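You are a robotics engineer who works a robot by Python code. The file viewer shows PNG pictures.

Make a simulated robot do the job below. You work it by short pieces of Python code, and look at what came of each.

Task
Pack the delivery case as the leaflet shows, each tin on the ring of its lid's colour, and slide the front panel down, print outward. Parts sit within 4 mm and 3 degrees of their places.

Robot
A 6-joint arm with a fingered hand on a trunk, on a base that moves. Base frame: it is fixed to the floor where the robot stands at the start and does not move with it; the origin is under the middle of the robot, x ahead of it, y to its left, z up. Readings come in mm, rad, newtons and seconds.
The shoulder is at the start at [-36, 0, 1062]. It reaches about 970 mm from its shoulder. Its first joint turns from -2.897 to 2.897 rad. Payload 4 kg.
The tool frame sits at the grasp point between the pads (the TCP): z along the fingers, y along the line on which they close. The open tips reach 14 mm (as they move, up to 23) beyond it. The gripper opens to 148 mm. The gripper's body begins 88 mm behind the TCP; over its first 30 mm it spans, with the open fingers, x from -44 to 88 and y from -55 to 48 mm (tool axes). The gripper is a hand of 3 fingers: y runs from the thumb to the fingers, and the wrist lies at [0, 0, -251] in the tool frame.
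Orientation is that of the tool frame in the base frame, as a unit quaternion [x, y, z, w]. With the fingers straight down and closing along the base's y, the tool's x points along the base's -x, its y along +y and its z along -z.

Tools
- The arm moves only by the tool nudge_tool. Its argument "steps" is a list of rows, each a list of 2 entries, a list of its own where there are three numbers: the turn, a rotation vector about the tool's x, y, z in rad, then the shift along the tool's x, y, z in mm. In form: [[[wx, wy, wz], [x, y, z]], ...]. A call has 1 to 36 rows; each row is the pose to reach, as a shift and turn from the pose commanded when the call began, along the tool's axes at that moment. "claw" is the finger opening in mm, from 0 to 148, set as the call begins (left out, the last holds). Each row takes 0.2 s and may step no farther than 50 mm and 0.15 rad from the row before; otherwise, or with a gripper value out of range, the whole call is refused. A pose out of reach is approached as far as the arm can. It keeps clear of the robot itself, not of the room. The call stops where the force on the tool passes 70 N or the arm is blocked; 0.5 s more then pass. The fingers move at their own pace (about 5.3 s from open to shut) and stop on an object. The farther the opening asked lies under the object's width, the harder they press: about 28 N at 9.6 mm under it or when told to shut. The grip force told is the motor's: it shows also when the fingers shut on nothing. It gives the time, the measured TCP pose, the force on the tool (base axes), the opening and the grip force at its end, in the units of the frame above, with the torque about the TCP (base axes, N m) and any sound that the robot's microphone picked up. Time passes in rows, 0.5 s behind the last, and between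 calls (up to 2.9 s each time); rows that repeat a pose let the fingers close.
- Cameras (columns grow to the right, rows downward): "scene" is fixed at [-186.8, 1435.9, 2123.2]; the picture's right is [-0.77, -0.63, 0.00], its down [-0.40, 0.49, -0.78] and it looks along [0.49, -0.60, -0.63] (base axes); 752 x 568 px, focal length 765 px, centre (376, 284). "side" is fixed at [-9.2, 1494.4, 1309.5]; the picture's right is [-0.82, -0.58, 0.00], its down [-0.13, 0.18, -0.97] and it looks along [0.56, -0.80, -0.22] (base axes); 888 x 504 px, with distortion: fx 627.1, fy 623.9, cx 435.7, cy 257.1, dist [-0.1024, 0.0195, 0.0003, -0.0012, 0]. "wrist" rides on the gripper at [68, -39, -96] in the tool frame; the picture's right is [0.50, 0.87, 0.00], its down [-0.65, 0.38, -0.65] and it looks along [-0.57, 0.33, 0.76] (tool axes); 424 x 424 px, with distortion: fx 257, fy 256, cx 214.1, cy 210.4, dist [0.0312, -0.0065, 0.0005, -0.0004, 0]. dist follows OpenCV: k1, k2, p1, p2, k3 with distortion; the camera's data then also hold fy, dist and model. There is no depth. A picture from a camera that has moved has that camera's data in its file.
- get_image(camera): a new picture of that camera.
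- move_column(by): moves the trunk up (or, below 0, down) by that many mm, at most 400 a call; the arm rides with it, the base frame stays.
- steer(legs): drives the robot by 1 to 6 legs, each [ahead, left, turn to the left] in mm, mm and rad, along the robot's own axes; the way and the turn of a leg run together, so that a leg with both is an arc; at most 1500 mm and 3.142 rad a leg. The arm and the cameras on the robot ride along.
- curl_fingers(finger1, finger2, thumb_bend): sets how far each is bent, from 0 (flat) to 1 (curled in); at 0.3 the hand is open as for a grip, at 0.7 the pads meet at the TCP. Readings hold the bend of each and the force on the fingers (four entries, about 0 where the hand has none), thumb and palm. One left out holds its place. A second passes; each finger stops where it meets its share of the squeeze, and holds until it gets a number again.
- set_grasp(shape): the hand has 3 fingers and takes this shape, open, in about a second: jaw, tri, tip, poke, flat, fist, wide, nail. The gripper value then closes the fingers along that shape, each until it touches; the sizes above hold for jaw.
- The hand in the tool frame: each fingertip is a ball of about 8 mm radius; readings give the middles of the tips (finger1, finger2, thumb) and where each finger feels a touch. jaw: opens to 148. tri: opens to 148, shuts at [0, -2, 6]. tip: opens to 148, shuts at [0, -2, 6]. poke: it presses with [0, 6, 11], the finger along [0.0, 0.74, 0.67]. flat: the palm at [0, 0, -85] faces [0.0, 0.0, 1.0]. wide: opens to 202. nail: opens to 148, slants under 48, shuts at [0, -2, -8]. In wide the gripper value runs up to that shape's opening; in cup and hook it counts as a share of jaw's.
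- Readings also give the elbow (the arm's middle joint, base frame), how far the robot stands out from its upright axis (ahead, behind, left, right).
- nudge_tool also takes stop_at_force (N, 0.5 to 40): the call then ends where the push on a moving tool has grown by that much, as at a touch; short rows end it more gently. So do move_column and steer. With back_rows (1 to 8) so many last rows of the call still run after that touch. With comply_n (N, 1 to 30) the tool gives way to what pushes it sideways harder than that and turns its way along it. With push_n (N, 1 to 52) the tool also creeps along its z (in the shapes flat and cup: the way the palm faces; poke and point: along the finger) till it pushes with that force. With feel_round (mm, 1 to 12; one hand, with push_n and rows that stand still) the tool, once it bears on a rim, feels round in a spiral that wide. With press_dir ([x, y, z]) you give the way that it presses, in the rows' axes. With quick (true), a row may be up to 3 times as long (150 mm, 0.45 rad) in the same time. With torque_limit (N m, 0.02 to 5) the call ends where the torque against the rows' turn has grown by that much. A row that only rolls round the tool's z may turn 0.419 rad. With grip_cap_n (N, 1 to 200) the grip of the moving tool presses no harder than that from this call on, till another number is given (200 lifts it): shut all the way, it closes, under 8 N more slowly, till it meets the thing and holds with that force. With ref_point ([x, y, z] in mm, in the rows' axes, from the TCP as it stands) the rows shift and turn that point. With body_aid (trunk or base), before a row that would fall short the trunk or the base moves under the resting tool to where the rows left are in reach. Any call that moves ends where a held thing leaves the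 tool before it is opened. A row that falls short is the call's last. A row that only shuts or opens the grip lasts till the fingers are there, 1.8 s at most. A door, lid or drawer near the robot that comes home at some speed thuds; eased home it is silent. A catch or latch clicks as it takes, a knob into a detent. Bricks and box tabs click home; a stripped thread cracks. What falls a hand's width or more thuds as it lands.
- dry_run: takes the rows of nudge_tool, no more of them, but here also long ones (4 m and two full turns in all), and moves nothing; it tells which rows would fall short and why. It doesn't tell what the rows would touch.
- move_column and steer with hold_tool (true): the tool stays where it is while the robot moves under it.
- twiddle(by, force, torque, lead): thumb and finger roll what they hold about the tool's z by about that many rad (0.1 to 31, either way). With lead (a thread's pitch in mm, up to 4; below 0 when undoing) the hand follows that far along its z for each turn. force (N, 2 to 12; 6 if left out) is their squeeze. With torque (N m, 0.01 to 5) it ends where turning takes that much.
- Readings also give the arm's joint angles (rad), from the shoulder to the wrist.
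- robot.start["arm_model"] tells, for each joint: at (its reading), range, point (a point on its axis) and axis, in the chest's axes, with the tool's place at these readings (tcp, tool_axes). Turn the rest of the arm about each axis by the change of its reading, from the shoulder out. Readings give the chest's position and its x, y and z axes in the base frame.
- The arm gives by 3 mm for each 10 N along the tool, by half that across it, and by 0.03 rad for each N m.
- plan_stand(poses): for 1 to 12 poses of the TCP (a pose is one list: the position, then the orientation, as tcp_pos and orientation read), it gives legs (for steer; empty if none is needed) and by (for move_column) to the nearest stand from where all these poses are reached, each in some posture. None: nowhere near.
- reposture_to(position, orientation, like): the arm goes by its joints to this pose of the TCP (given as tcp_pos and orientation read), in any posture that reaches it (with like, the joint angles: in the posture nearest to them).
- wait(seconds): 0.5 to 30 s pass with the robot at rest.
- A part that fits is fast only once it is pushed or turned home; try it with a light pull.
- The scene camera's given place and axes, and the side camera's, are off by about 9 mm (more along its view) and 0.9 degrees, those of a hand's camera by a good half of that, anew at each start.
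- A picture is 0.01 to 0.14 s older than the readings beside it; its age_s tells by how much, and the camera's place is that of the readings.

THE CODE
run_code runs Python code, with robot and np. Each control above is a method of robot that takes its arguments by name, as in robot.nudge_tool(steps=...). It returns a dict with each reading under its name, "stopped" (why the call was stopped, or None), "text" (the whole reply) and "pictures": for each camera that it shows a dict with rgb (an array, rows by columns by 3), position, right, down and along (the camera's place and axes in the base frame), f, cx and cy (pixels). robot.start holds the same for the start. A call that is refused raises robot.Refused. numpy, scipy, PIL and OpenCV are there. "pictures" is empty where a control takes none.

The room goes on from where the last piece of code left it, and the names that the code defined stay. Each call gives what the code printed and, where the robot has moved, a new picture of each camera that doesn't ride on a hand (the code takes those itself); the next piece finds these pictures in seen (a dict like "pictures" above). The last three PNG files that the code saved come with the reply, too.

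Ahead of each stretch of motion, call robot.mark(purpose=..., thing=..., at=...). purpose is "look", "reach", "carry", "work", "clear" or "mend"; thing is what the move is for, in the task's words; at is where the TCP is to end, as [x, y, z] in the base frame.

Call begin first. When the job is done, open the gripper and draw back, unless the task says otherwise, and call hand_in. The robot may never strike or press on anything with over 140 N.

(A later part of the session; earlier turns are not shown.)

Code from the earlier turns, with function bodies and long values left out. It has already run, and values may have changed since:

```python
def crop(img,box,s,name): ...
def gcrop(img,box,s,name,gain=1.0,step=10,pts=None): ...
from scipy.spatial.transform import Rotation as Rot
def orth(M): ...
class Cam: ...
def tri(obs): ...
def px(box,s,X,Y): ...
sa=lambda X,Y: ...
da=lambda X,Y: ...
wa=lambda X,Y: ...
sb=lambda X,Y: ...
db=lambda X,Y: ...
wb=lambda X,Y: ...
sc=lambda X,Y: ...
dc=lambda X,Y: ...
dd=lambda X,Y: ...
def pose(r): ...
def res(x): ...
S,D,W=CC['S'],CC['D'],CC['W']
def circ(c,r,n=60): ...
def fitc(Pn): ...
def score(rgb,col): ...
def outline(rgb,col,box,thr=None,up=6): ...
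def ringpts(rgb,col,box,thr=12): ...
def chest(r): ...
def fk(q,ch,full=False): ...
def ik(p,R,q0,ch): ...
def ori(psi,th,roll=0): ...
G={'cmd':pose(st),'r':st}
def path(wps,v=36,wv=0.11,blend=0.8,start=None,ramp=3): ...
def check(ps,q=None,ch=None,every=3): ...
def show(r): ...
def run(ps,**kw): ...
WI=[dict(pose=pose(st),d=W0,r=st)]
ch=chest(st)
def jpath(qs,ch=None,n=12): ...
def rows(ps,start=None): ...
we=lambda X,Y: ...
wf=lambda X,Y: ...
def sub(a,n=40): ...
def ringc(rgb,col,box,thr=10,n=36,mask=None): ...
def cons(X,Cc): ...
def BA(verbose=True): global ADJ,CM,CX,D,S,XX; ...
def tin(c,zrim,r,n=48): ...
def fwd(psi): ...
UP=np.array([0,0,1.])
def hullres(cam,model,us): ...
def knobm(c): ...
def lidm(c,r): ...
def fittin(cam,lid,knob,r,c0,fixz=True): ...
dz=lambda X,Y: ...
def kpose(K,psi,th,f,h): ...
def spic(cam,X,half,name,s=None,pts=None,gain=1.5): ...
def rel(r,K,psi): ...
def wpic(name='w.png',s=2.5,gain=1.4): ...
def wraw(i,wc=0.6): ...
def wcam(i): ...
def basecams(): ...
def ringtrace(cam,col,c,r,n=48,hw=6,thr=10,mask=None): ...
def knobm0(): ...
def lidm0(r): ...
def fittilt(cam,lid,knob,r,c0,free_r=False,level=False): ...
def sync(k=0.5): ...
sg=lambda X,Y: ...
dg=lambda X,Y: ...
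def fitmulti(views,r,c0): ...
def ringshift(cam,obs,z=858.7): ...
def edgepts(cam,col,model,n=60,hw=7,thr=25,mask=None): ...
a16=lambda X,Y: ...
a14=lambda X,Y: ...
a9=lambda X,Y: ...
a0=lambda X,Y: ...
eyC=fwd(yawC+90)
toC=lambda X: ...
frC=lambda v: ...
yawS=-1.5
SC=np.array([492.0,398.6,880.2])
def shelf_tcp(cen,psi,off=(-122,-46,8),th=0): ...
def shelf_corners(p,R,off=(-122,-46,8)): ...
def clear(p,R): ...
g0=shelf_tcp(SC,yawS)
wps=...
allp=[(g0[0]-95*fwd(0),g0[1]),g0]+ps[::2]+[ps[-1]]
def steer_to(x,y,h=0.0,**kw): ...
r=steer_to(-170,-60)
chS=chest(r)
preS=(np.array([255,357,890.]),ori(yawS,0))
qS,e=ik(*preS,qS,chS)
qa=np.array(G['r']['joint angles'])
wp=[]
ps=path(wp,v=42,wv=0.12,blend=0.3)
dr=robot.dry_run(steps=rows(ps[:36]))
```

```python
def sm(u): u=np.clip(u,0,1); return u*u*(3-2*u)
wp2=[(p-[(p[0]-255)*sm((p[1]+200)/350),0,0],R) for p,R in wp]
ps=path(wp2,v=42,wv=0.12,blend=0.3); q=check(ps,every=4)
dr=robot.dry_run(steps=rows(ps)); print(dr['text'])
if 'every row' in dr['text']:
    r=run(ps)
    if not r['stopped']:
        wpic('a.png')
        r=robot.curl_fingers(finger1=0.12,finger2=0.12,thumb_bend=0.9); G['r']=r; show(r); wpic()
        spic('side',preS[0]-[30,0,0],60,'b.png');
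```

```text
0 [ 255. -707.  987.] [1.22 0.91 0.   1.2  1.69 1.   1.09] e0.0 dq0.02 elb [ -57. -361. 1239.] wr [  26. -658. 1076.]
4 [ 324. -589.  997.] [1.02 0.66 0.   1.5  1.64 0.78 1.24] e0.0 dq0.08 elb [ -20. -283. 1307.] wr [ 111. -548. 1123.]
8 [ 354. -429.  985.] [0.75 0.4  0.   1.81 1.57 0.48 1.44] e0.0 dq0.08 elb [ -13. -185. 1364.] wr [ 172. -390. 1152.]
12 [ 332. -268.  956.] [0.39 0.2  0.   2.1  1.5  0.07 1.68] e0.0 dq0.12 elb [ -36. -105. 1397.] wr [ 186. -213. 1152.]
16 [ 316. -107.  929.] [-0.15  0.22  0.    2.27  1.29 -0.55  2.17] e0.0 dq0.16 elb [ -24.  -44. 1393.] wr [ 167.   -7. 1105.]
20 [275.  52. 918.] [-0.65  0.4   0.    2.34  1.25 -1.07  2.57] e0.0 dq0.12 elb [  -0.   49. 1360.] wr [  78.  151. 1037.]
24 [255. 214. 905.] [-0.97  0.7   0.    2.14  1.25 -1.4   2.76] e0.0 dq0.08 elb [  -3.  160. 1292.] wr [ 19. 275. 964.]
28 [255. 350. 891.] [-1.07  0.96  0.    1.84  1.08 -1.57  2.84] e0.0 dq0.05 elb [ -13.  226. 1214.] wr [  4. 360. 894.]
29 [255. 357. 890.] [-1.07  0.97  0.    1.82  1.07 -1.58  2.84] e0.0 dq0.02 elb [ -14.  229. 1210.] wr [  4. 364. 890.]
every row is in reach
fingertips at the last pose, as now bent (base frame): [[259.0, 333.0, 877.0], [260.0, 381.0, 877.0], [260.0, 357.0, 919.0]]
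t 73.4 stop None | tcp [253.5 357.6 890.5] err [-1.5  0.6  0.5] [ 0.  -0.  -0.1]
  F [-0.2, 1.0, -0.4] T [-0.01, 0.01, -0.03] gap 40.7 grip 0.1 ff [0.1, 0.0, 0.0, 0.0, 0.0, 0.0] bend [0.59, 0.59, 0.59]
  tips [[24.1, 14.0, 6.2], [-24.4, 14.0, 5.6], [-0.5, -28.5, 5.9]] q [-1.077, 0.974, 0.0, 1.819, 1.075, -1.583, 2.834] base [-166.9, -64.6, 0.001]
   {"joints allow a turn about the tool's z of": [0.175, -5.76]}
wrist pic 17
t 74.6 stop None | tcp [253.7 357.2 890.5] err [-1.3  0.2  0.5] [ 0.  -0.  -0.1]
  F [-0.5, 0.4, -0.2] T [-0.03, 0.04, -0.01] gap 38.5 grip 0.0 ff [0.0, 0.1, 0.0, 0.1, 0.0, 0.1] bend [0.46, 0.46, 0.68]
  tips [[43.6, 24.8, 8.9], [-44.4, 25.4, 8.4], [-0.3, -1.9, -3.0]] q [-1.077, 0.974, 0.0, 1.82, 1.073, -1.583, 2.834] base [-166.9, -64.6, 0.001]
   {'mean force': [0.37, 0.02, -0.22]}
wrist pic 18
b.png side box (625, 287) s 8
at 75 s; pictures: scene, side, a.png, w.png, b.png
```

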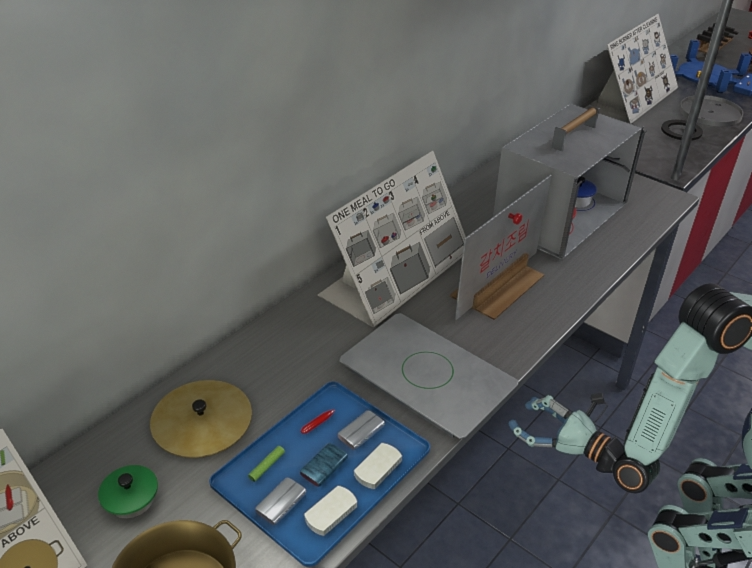

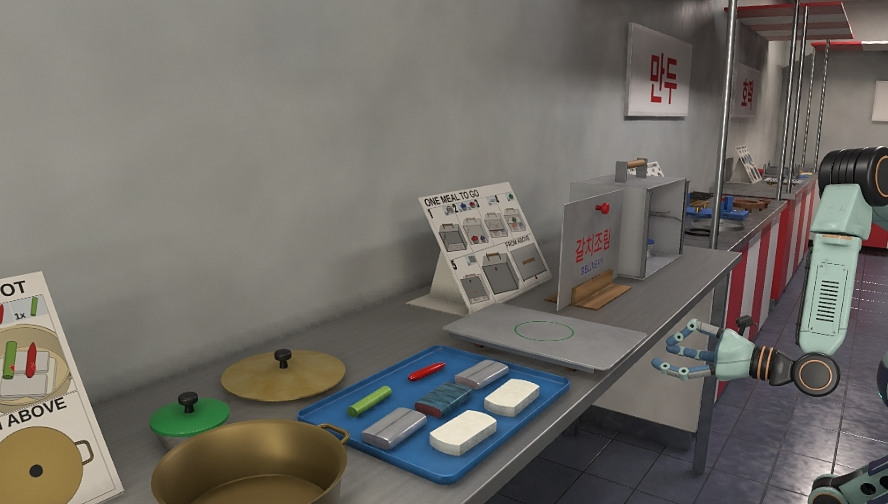

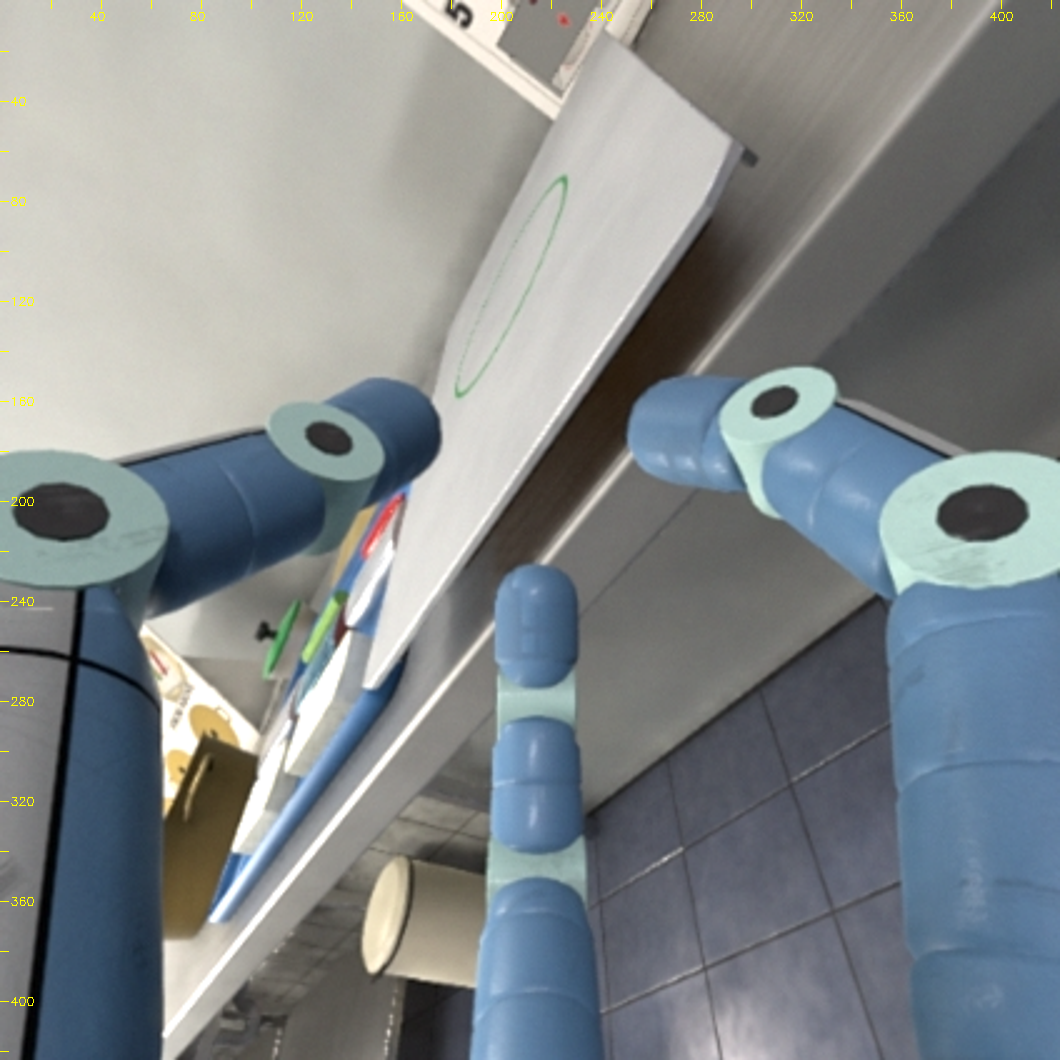

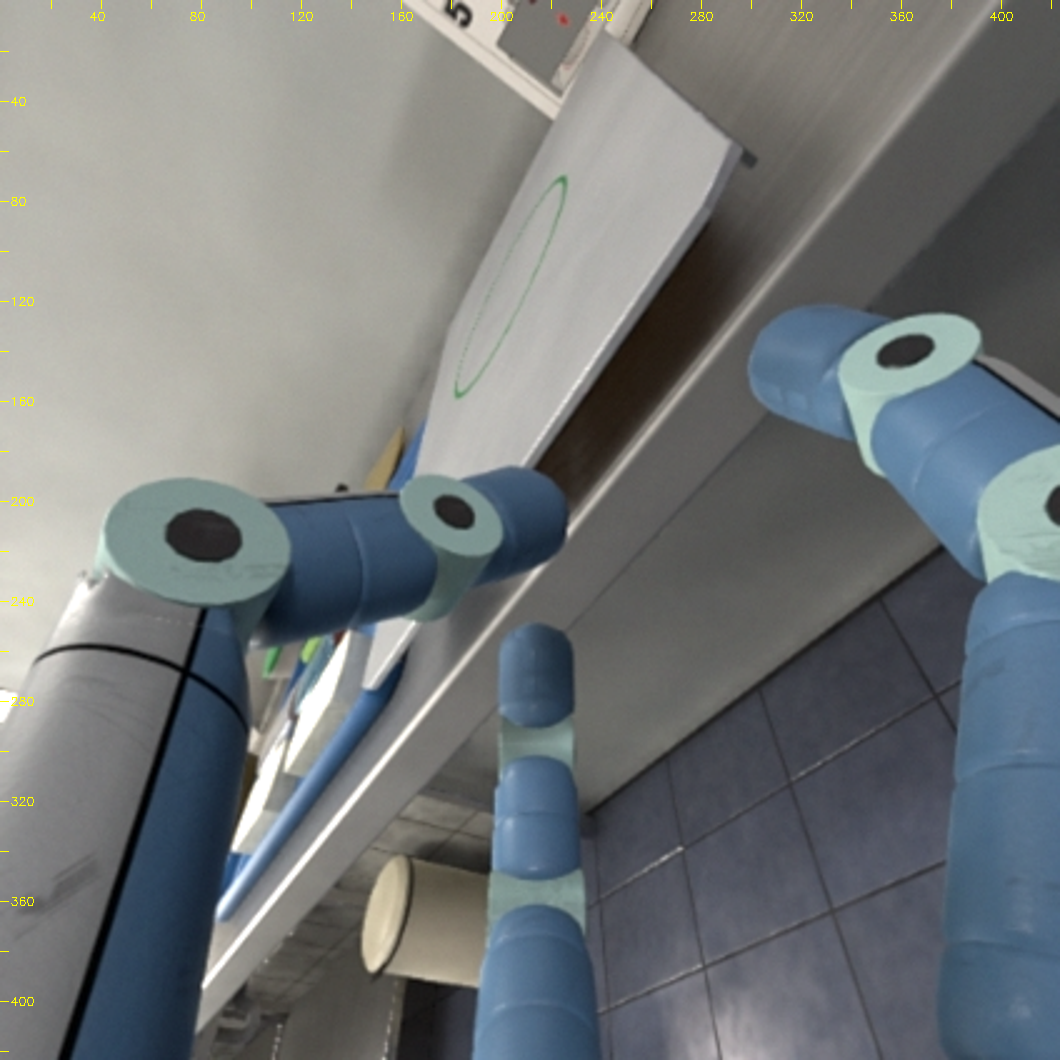

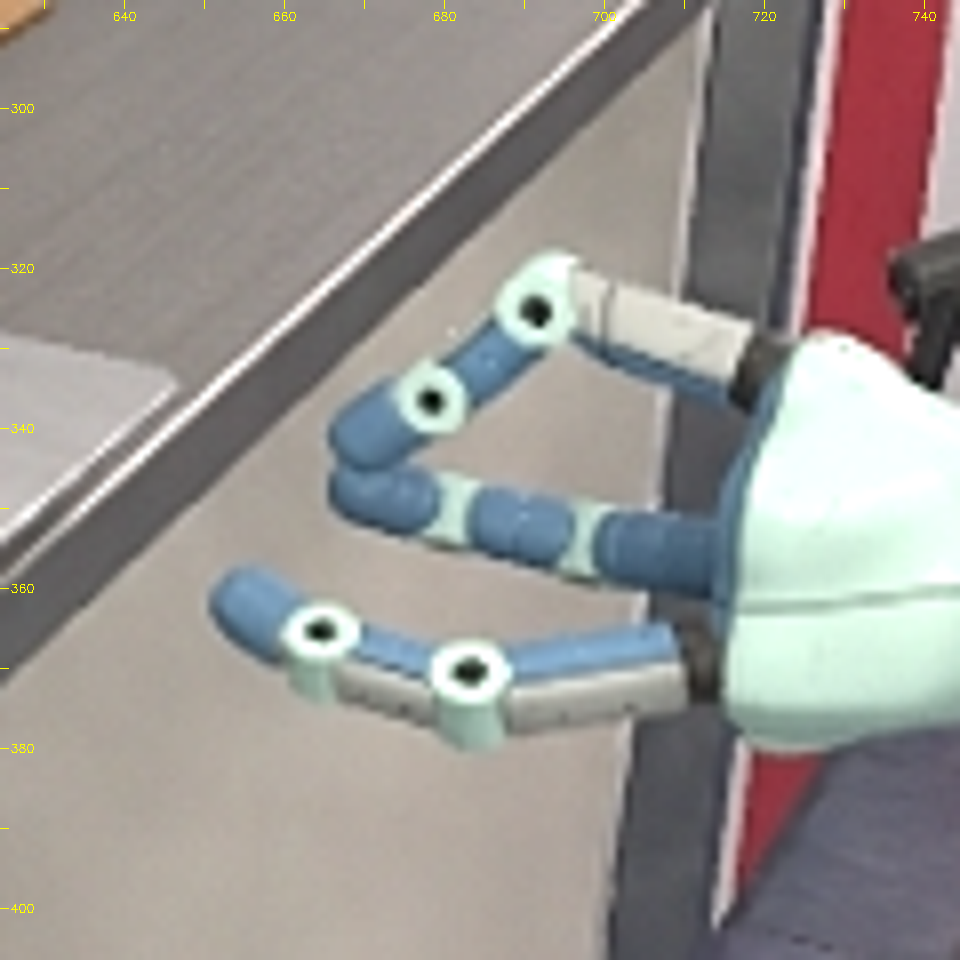

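```python
last=None
for i in range(6):
    r=robot.wait(seconds=0.5); G['r']=r; print(r['t'],r['bend'],r['fingertips'],r['finger forces'])
    if last is not None and np.abs(np.array(r['fingertips'])-last).max()<1.8: break
    last=np.array(r['fingertips'])
wpic(); spic('side',preS[0]-[30,0,0],60,'b.png'); spic('scene',preS[0]-[30,0,0],55,'a.png');
```

```text
75.1 [0.4, 0.4, 0.74] [[54.0, 31.5, 8.6], [-54.5, 31.8, 8.3], [0.2, 7.5, -8.3]] [0.1, 0.0, 0.0, 0.0, 0.0, 0.0]
75.6 [0.34, 0.34, 0.94] [[65.2, 37.6, 6.5], [-64.8, 38.2, 6.2], [-0.8, 17.9, -16.2]] [0.0, 0.1, 0.0, 0.0, 0.1, 0.0]
76.1 [0.26, 0.26, 0.9] [[74.6, 43.0, 2.0], [-74.8, 44.0, 2.5], [-0.8, 17.9, -16.2]] [0.0, 0.1, 0.0, 0.0, 0.1, 0.0]
76.6 [0.19, 0.18, 0.89] [[83.5, 48.6, -2.0], [-83.6, 48.0, -2.3], [-0.1, 20.8, -19.7]] [0.0, 0.1, 0.0, 0.0, 0.0, 0.0]
77.1 [0.14, 0.15, 0.89] [[87.0, 50.0, -4.2], [-85.6, 49.0, -4.5], [-0.1, 19.5, -16.7]] [0.0, 0.0, 0.0, 0.0, 0.0, 0.0]
77.6 [0.12, 0.12, 0.89] [[88.1, 51.4, -4.3], [-88.5, 51.6, -5.4], [0.6, 20.3, -18.3]] [0.0, 0.0, 0.0, 0.0, 0.0, 0.0]
wrist pic 19
b.png side box (625, 287) s 8
a.png scene box (485, 358) s 9
at 78 s; pictures: scene, side, w.png, b.png, a.png
```

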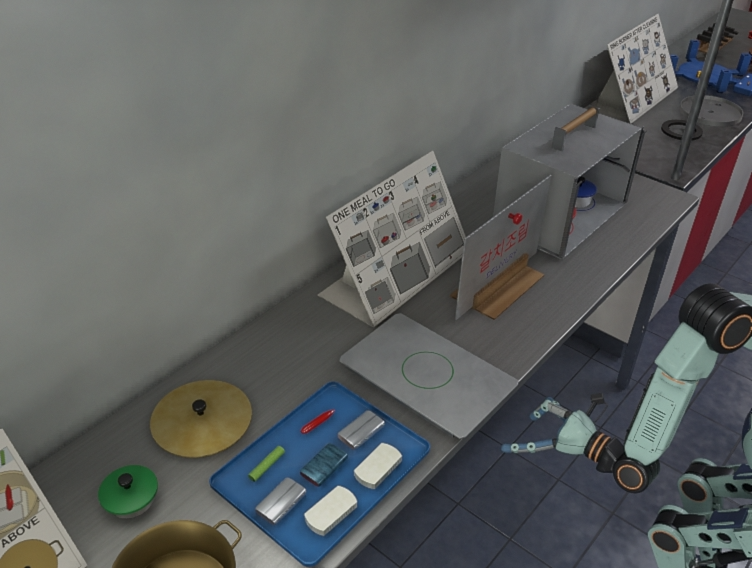

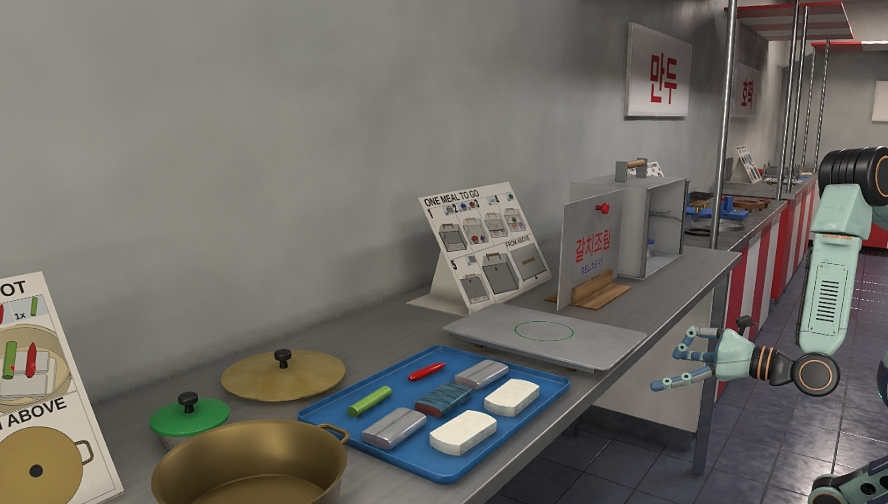

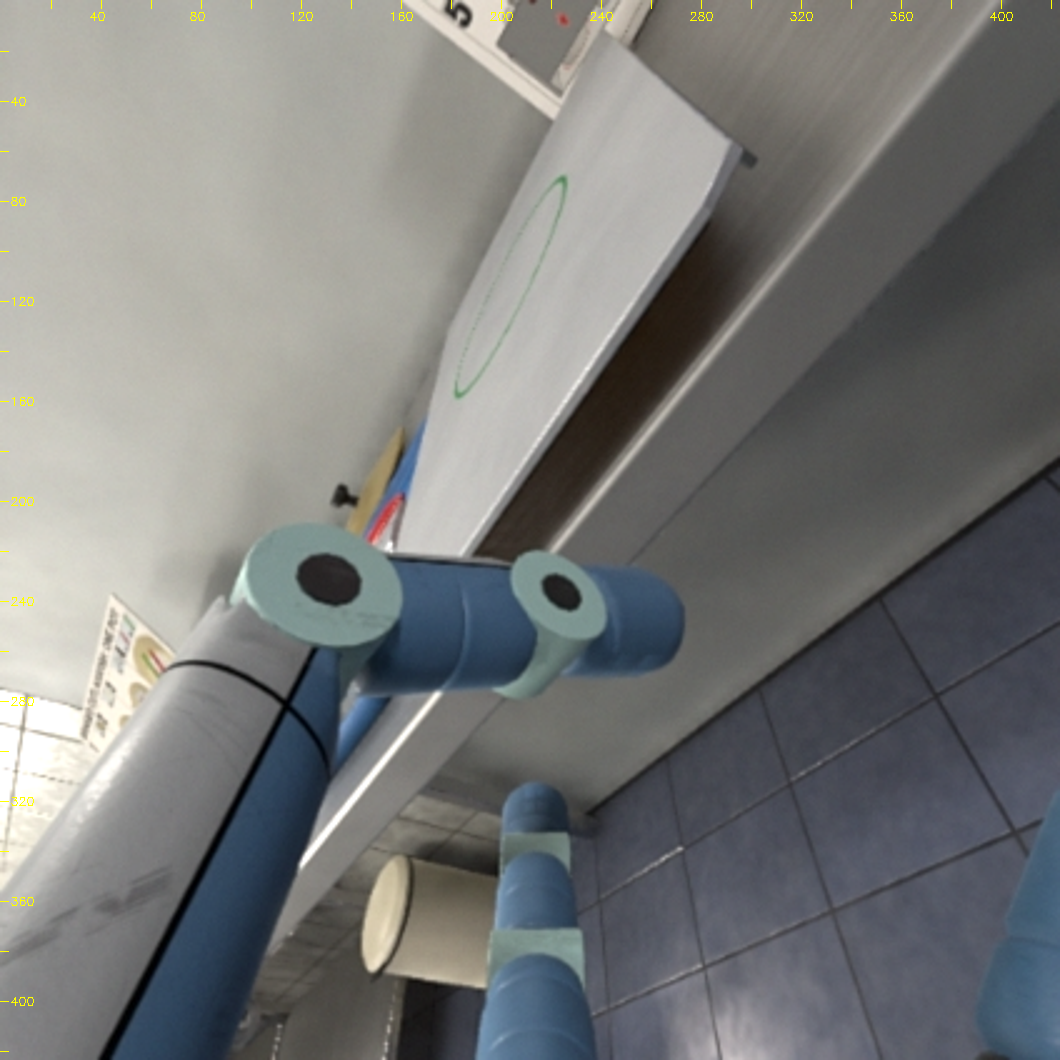

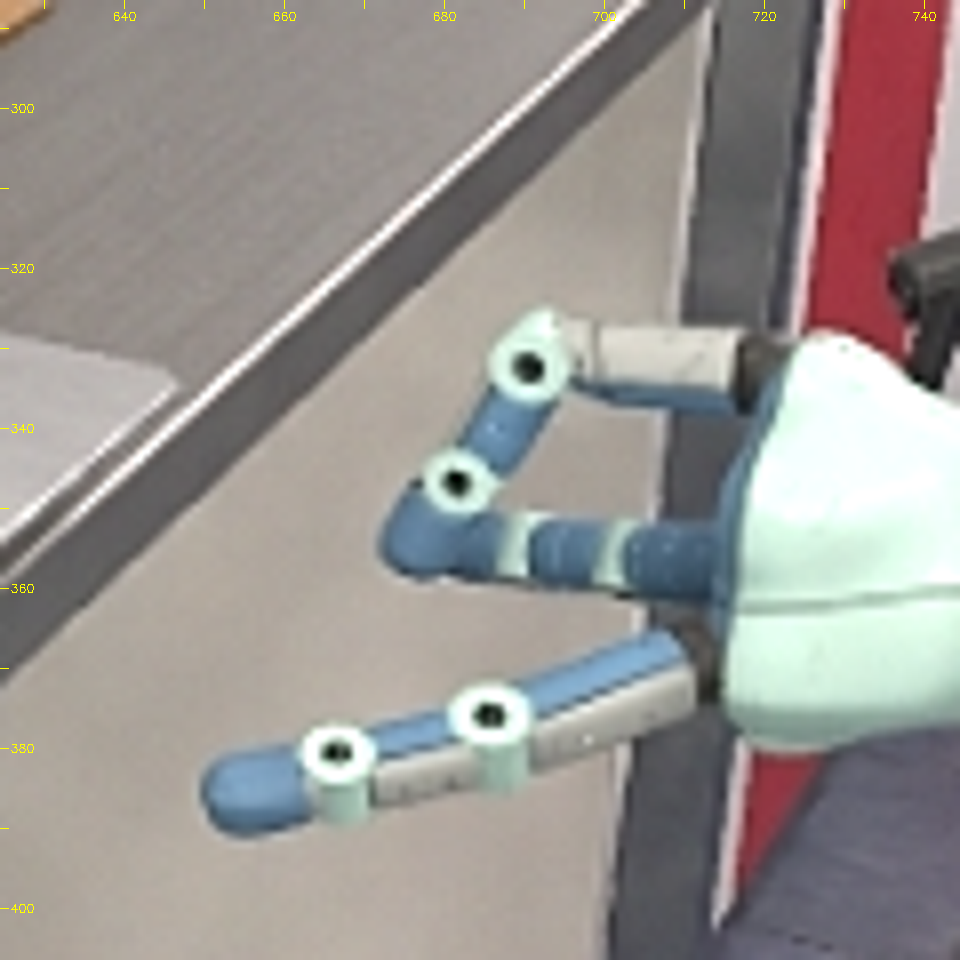

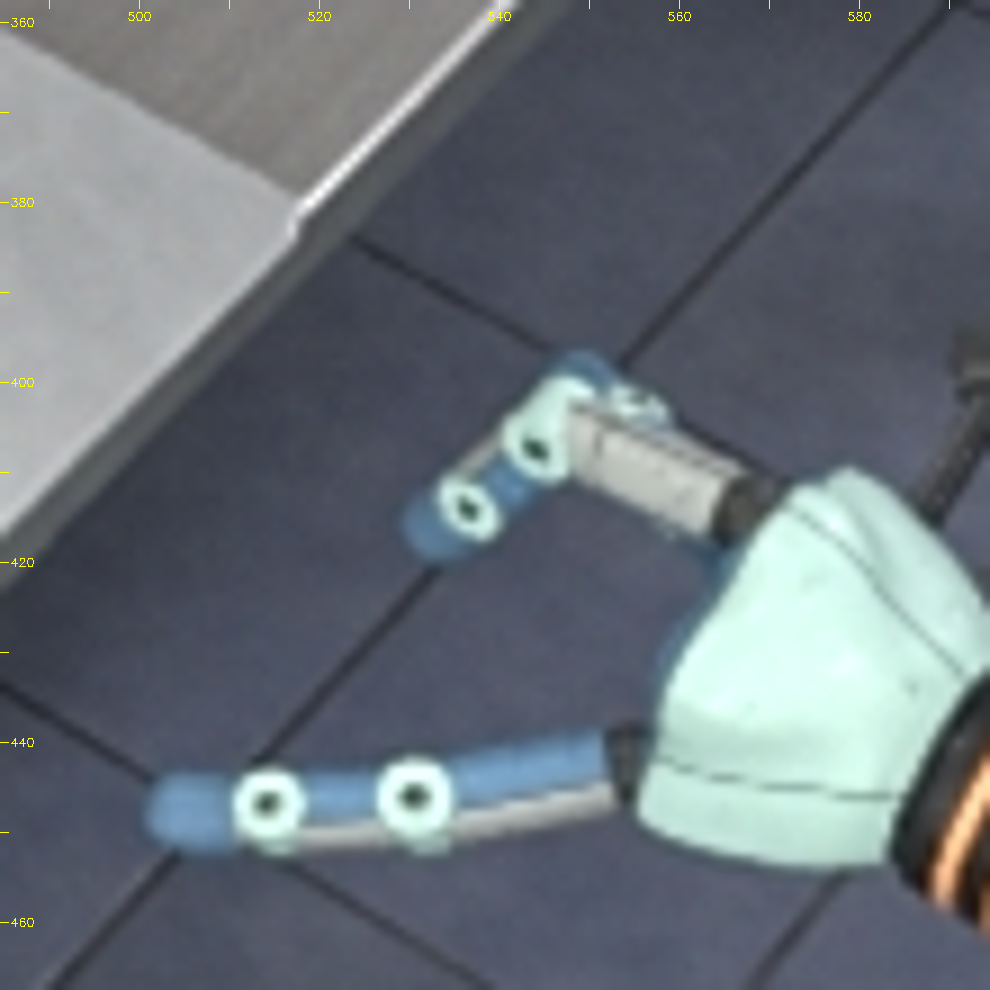

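```python
sync(0.4)
for i in (17,18,19): WI[i]['cmd']=G['cmd']
c19=wcam(19); c17=wcam(17); c18=wcam(18)
ug=ringtrace(c18,'g',CX['ring_g'][:3],57.4,n=60,hw=3,thr=6); print(len(ug),ringshift(c18,[(ug,CX['ring_g'][:3],57.4)],880.3))
def seg(a,b,n=25): return np.linspace(a,b,n)
MS=np.c_[fwd(yawS),fwd(yawS+90),UP]
def shelfm(L=177.5,Wd=112,t=3,n=25):
    V=np.array([[-L,-Wd+12],[-L,Wd-12],[-L+6,Wd],[L-6,Wd],[L,Wd-12],[L,-Wd+12],[L-6,-Wd],[-L+6,-Wd]]); V=np.c_[V,np.zeros(8)]
    o=np.concatenate([seg(V[i],V[(i+1)%8],n if i%2==0 else 2) for i in range(8)]); return np.r_[o,o-[0,0,t]]
mm=np.r_[SC+shelfm()@MS.T,seg([325.3,230,850],[334,900,850],60),seg([388,310,850],[391,490,850])]
gcrop(c18.rgb,(130,0,400,300),4,'a.png',1.5,pts=c18.proj(mm))
c9b=CM['W9']
for nm,u,yy in [('up kink inner bottom',a9(158,445),167.7),('up inner bottom',a9(133,160),167.7),('up inner top',a9(107,170),167.7),('low inner top',a9(163,135),167.7),('low inner bottom',a9(181,125),167.7),('low inner top2',a9(195,400),167.7),('low inner bottom2',a9(217,400),167.7)]:
    print(nm,toC(c9b.onplane(np.array(u),frC([0,yy,0]),eyC)))
```

```text
5 (array([ 1.74,  1.03, -1.21]), np.float64(0.4255043036726685))
up kink inner bottom [-172.62  167.7   987.14]
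up inner bottom [-97.72 167.7  986.49]
up inner top [-100.84  167.7   991.34]
low inner top [-89.59 167.7  980.36]
low inner bottom [-86.17 167.7  976.64]
low inner top2 [-163.22  167.7   980.55]
low inner bottom2 [-163.64  167.7   976.98]
at 78 s; pictures: a.png
```

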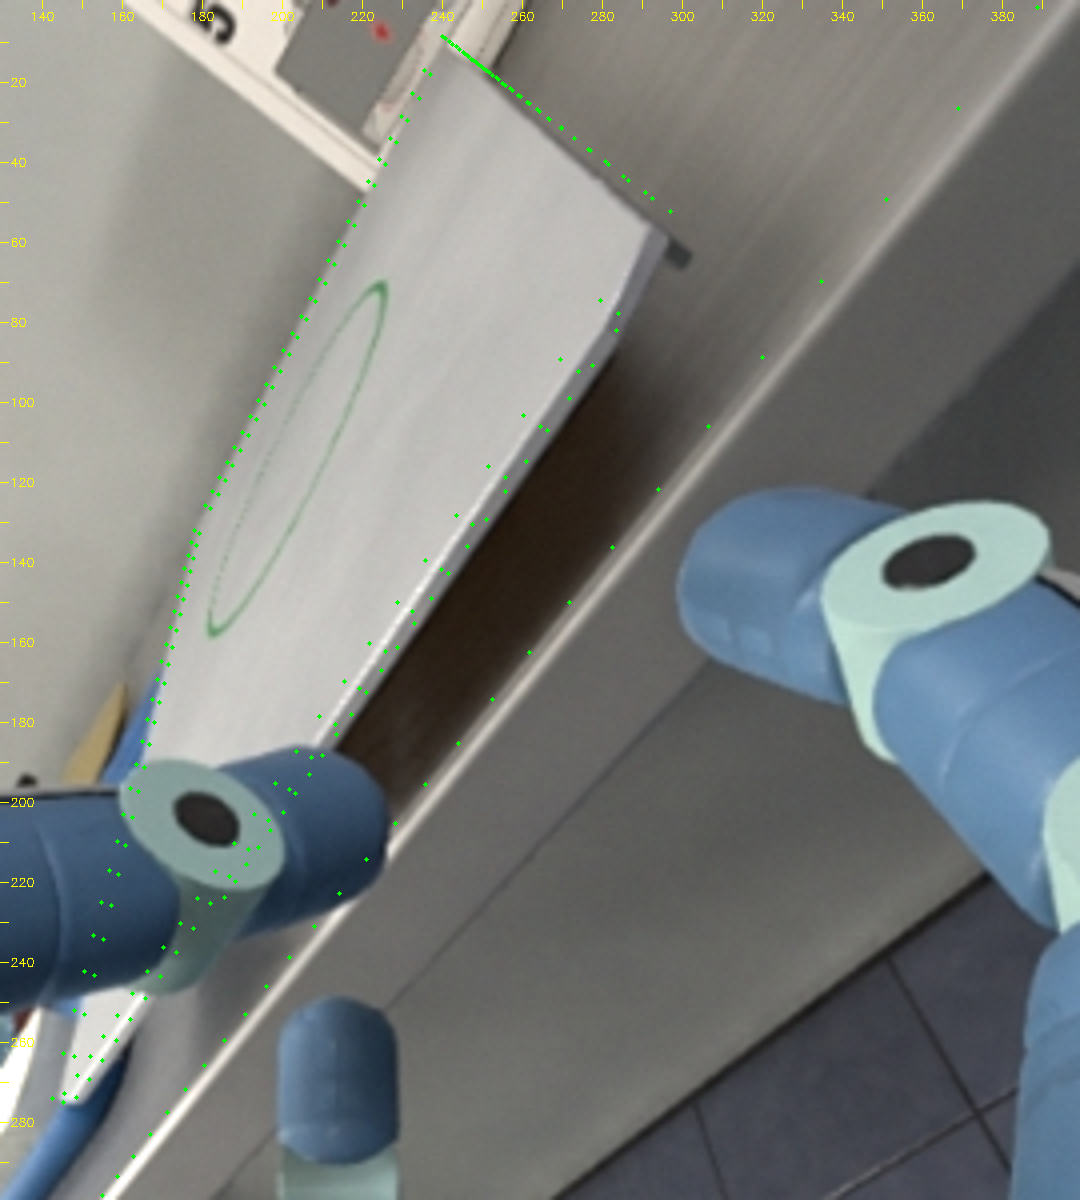

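```python
SC=np.array([492.5,399.6,879.0])
def shp(depth,z,th,c=72): return (np.r_[(SC+(-177.5+depth-8.5)*fwd(yawS)+(-110.5+c)*fwd(yawS+90))[:2],z],ori(yawS,th))
robot.mark(purpose='reach',thing='shelf',at=shp(60,897,-4)[0].tolist())
r=robot.curl_fingers(finger1=0.4,finger2=0.4,thumb_bend=0.76); G['r']=r
r=run(path([shp(-16,895.3,-2)],v=5)); wpic()
spic('side',G['cmd'][0]-[10,0,20],60,'b.png'); spic('scene',G['cmd'][0]-[10,0,20],55,'a.png');
```

```text
t 81.6 stop None | tcp [287.8 366.3 895.7] err [-1.76 -0.1   0.4 ] [0.08 0.11 0.3 ]
  F [0.2, 0.0, 1.1] T [0.0, 0.0, -0.04] gap 48.6 grip 0.1 ff [0.0, 0.1, 0.0, 0.1, 0.0, 0.0] bend [0.39, 0.33, 0.76]
  tips [[56.1, 33.4, 5.0], [-66.2, 38.2, 5.6], [0.9, 2.1, 0.1]] q [-1.023, 0.998, 0.0, 1.73, 1.009, -1.56, 2.791] base [-166.9, -64.6, 0.001]
   {"joints allow a turn about the tool's z of": [0.175, -5.76]}
wrist pic 20
b.png side box (594, 290) s 8
a.png scene box (460, 353) s 9
at 82 s; pictures: scene, side, w.png, b.png, a.png
```

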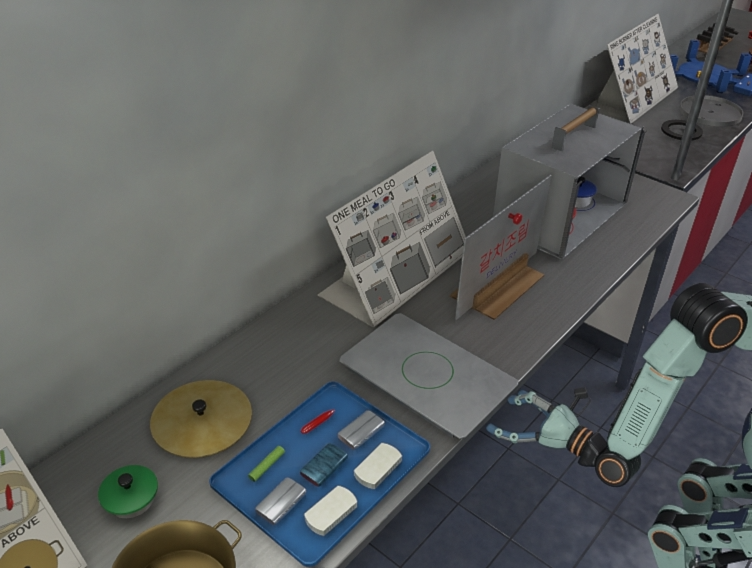

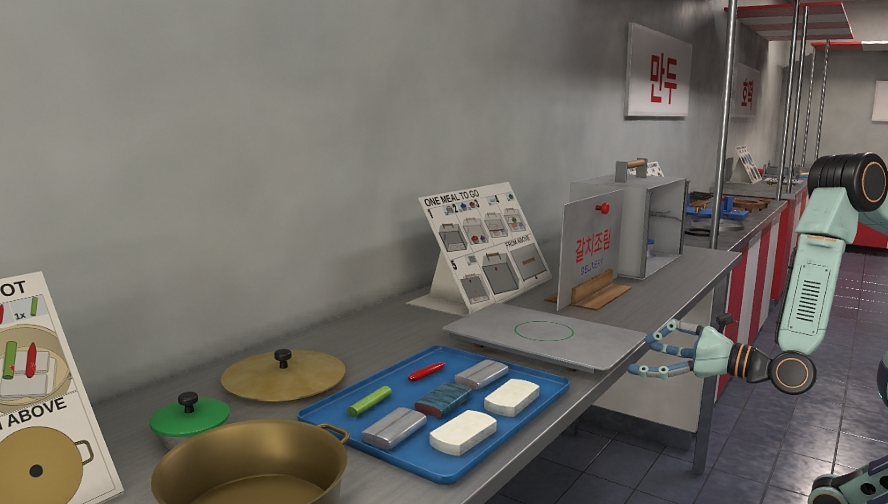

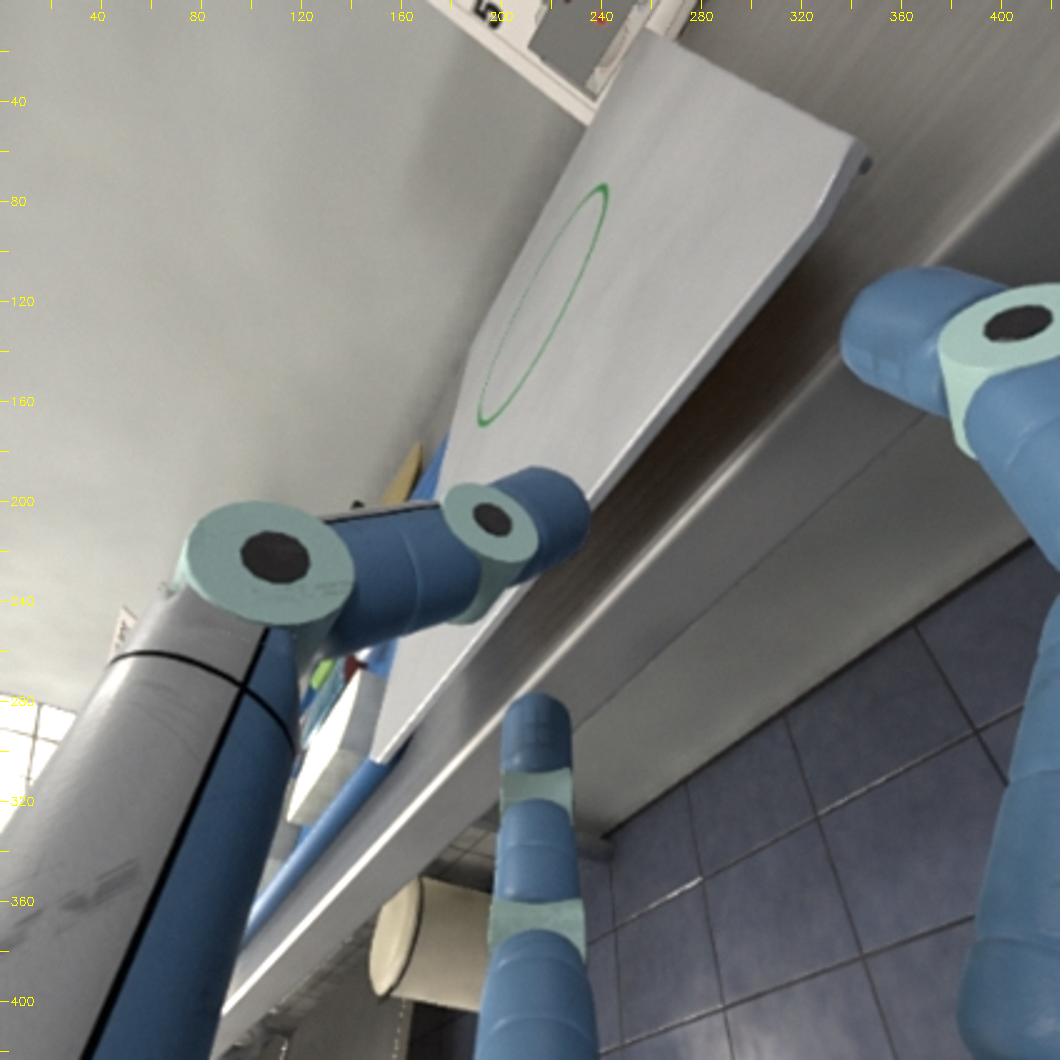

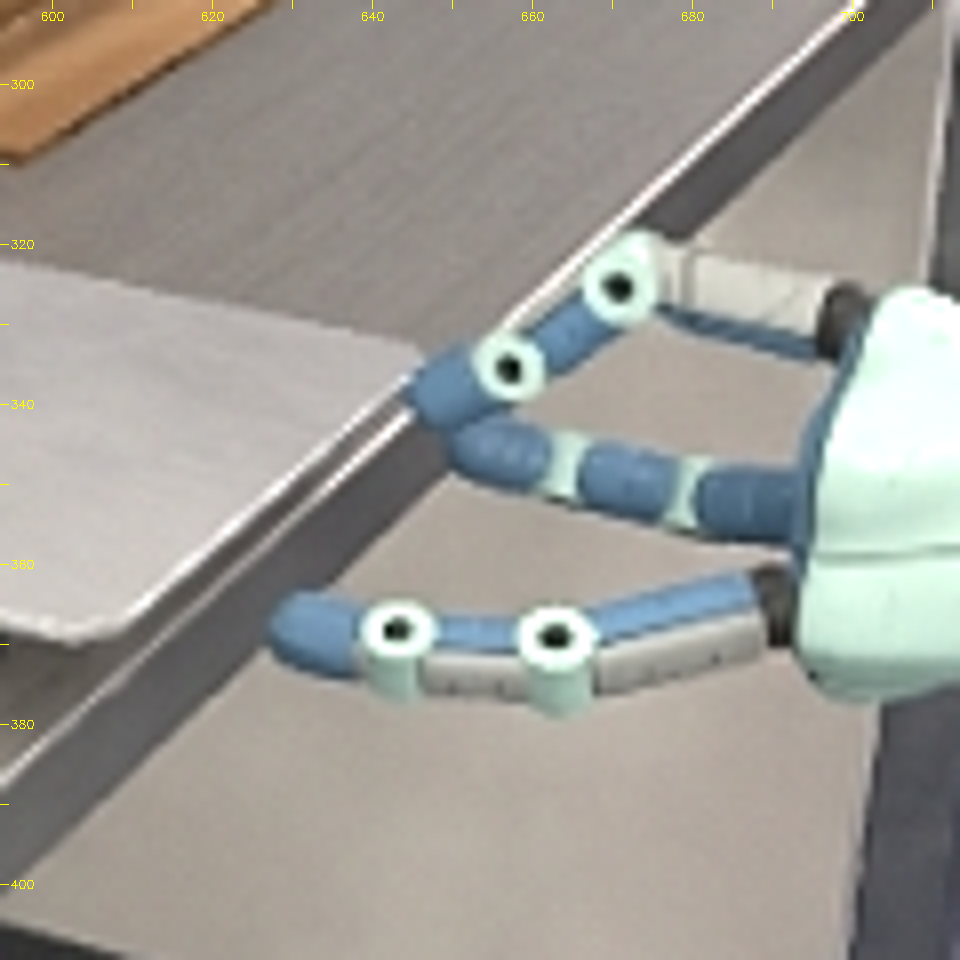

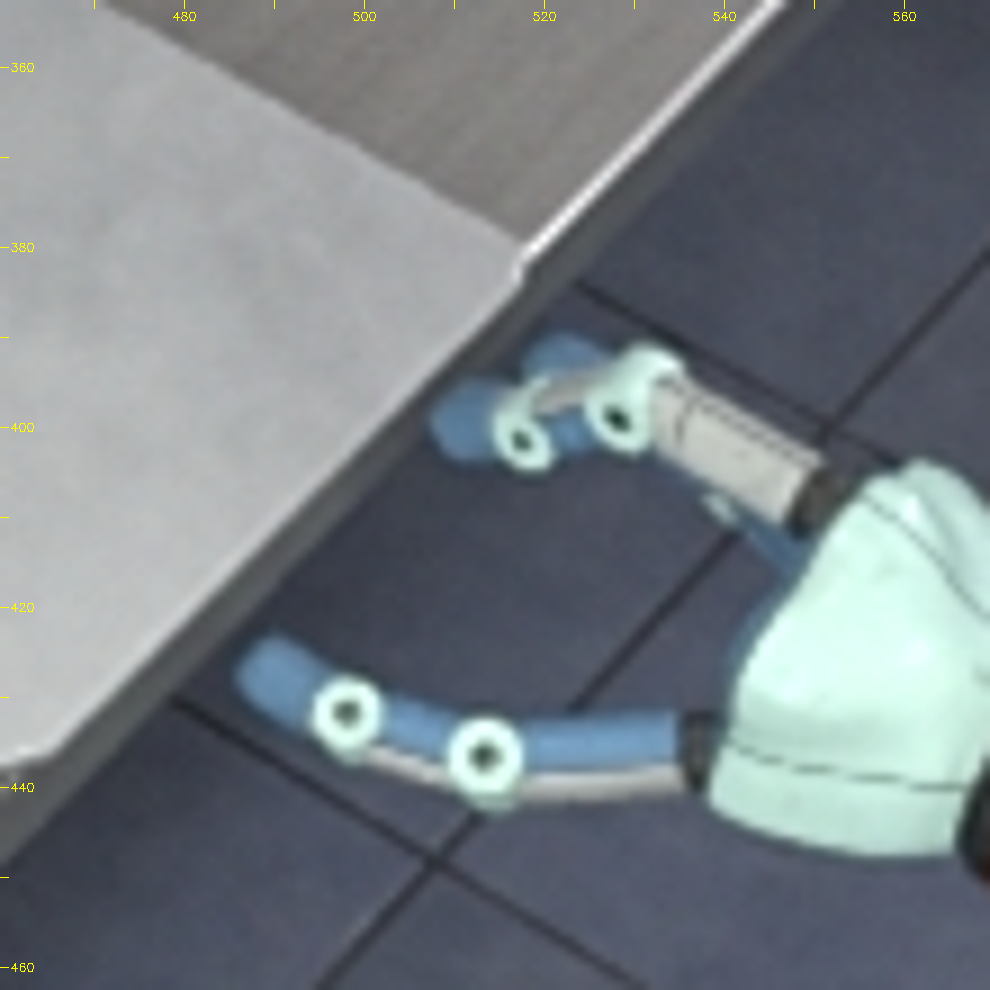

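```python
p_,R_=pose(G['r'])
for nm,a,b in [('th j1',(617,418),(618,287)),('th j2',(522,441),(509,367)),('f2 j1',(484,755),(555,636)),('f2 j2',(347,711),(398,630)),('f2 tip',(273,674),(311,631)),('f2 base',(692,752),(775,606))]:
    X,e=tri([(S,np.array(px((460,353),9,*a))),(D,np.array(px((594,290),8,*b)))]); v=(X-p_)@R_; print(nm,v,e,'r',v[:2]@[-.866,.5],'t',v[:2]@[.5,.866])
n=R_@np.array([0.5,0.866,0]); J=(S.onplane([px((460,353),9,*u) for u in [(484,755),(347,711)]],p_-n*8,n)-p_)@R_; print(np.c_[J[:,:2]@[-.866,.5],J[:,2]])
J=(S.onplane([px((460,353),9,*u) for u in [(692,752),(273,674)]],p_,n)-p_)@R_; print(np.c_[J[:,:2]@[-.866,.5],J[:,2]])
c20=wcam(20)
print('chamfer pts',tri([(c20,np.array(wf(861,139))),(c18,np.array(px((130,0),4,652,222))),(CM['W2'],np.array(wf(364,686)))]),tri([(c20,np.array(wf(812,212))),(c18,np.array(px((130,0),4,597,323))),(CM['W2'],np.array(wf(346,690)))]))
print(c20.onz([wf(861,139),wf(812,212),wf(645,30),wf(378,760),wf(590,500)],879))
```

```text
th j1 [ -8.25 -37.8  -36.42] [0.11 0.09] r -11.759727717857611 t -36.86056699222416
th j2 [ -7.99 -12.69 -14.46] [0.26 0.22] r 0.5734438540043909 t -14.987630420247434
f2 j1 [-63.1   26.31 -46.75] [0.11 0.09] r 67.79834452248888 t -8.763978117435784
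f2 j2 [-69.79  31.7  -13.85] [0.07 0.06] r 76.285898059398 t -7.44077573037907
f2 tip [-67.01  38.59   7.06] [0.33 0.27] r 77.32529936739067 t -0.08086718890849293
f2 base [-36.58  17.18 -86.28] [0.38 0.31] r 40.26615289438239 t -3.4136770339143703
[[ 67.68 -46.78]
 [ 76.35 -14.14]]
[[ 39.72 -84.72]
 [ 77.36   7.8 ]]
chamfer pts (array([316.75, 292.9 , 878.53]), array([0.78, 0.8 , 0.63])) (array([311.53, 304.74, 879.32]), array([1.52, 1.91, 0.55]))
[[315.11 292.87 879.  ]
 [312.57 304.24 879.  ]
 [651.54 284.01 879.  ]
 [316.32 500.63 879.  ]
 [311.11 370.95 879.  ]]
at 82 s; pictures: none, as the robot has not moved
```

```python
SC=np.array([491.0,398.8,879.0])
def shp(depth,z,th,c=73): return (np.r_[(SC+(-177.5+depth-6.5)*fwd(yawS)+(-110.5+c)*fwd(yawS+90))[:2],z],ori(yawS,th))
sync(0.4)
r=robot.curl_fingers(finger2=0.395); G['r']=r; print(r['bend'],r['fingertips'])
r=run(path([shp(-11,897.3,-2.5)],v=4),grip_cap_n=200)
```

```text
[0.4, 0.38, 0.76] [[54.8, 31.9, 6.2], [-58.6, 34.4, 6.0], [0.9, 2.1, 0.1]]
t 84.0 stop None | tcp [294.  365.6 896.9] err [-1.09 -0.82 -0.4 ] [ 0.04  0.09 -0.22]
  F [-0.1, -0.6, -0.4] T [-0.01, -0.01, 0.02] gap 48.2 grip 0.0 ff [0.1, 0.1, 0.0, 0.0, 0.0, 0.1] bend [0.4, 0.39, 0.75]
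  tips [[54.8, 31.9, 6.2], [-56.4, 32.7, 5.6], [-0.5, 1.8, -0.4]] q [-1.014, 1.007, 0.0, 1.709, 1.005, -1.566, 2.78] base [-166.9, -64.6, 0.001]
   {"joints allow a turn about the tool's z of": [0.175, -5.76]}
at 84 s; pictures: scene, side
```

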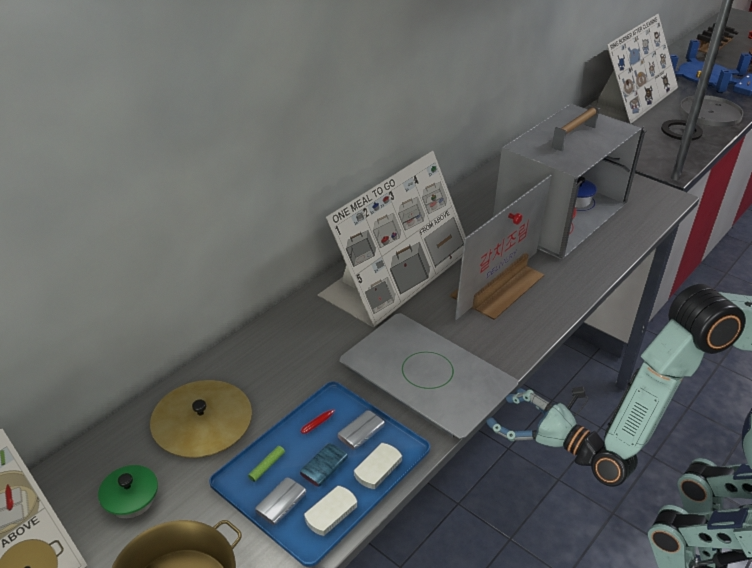

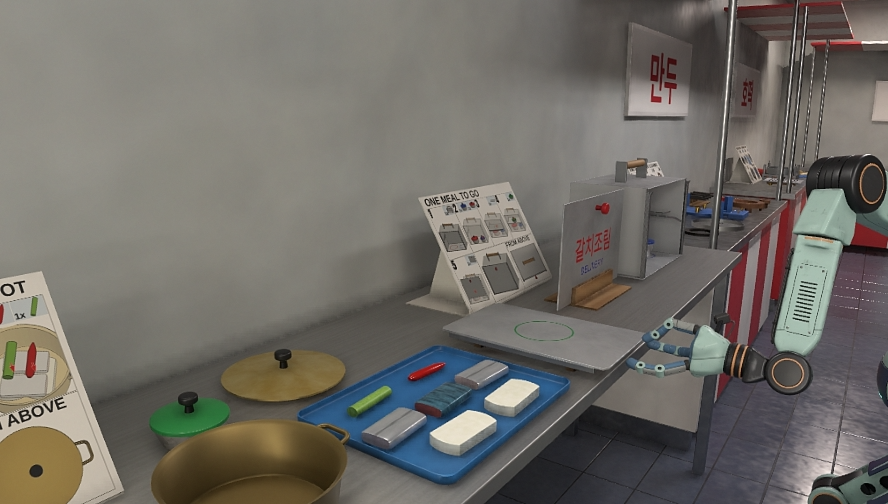

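```python
r=run(path([shp(35,897.2,-3),shp(62,897.4,-4)],v=5,blend=0.3,ramp=1),stop_at_force=3); wpic()
spic('side',G['cmd'][0]-[20,0,20],60,'b.png');
```

```text
t 87.7 stop None | tcp [367.9 363.8 897.8] err [-0.16 -0.71  0.4 ] [-0.06  0.1  -0.11]
  F [-0.9, -0.1, 0.6] T [-0.02, 0.05, 0.06] gap 47.8 grip 0.3 ff [0.2, 1.2, 0.0, 0.1, 0.0, 0.0] bend [0.4, 0.39, 0.75]
  tips [[54.8, 31.9, 6.2], [-56.4, 32.7, 5.6], [-0.5, 1.8, -0.4]] q [-0.901, 1.049, 0.0, 1.55, 0.897, -1.478, 2.717] base [-166.9, -64.6, 0.001]
   {'touch': [None, [-58.0, 39.0, 14.6], None], "joints allow a turn about the tool's z of": [0.175, -5.585]}
wrist pic 21
b.png side box (559, 281) s 8
at 88 s; pictures: scene, side, w.png, b.png
```

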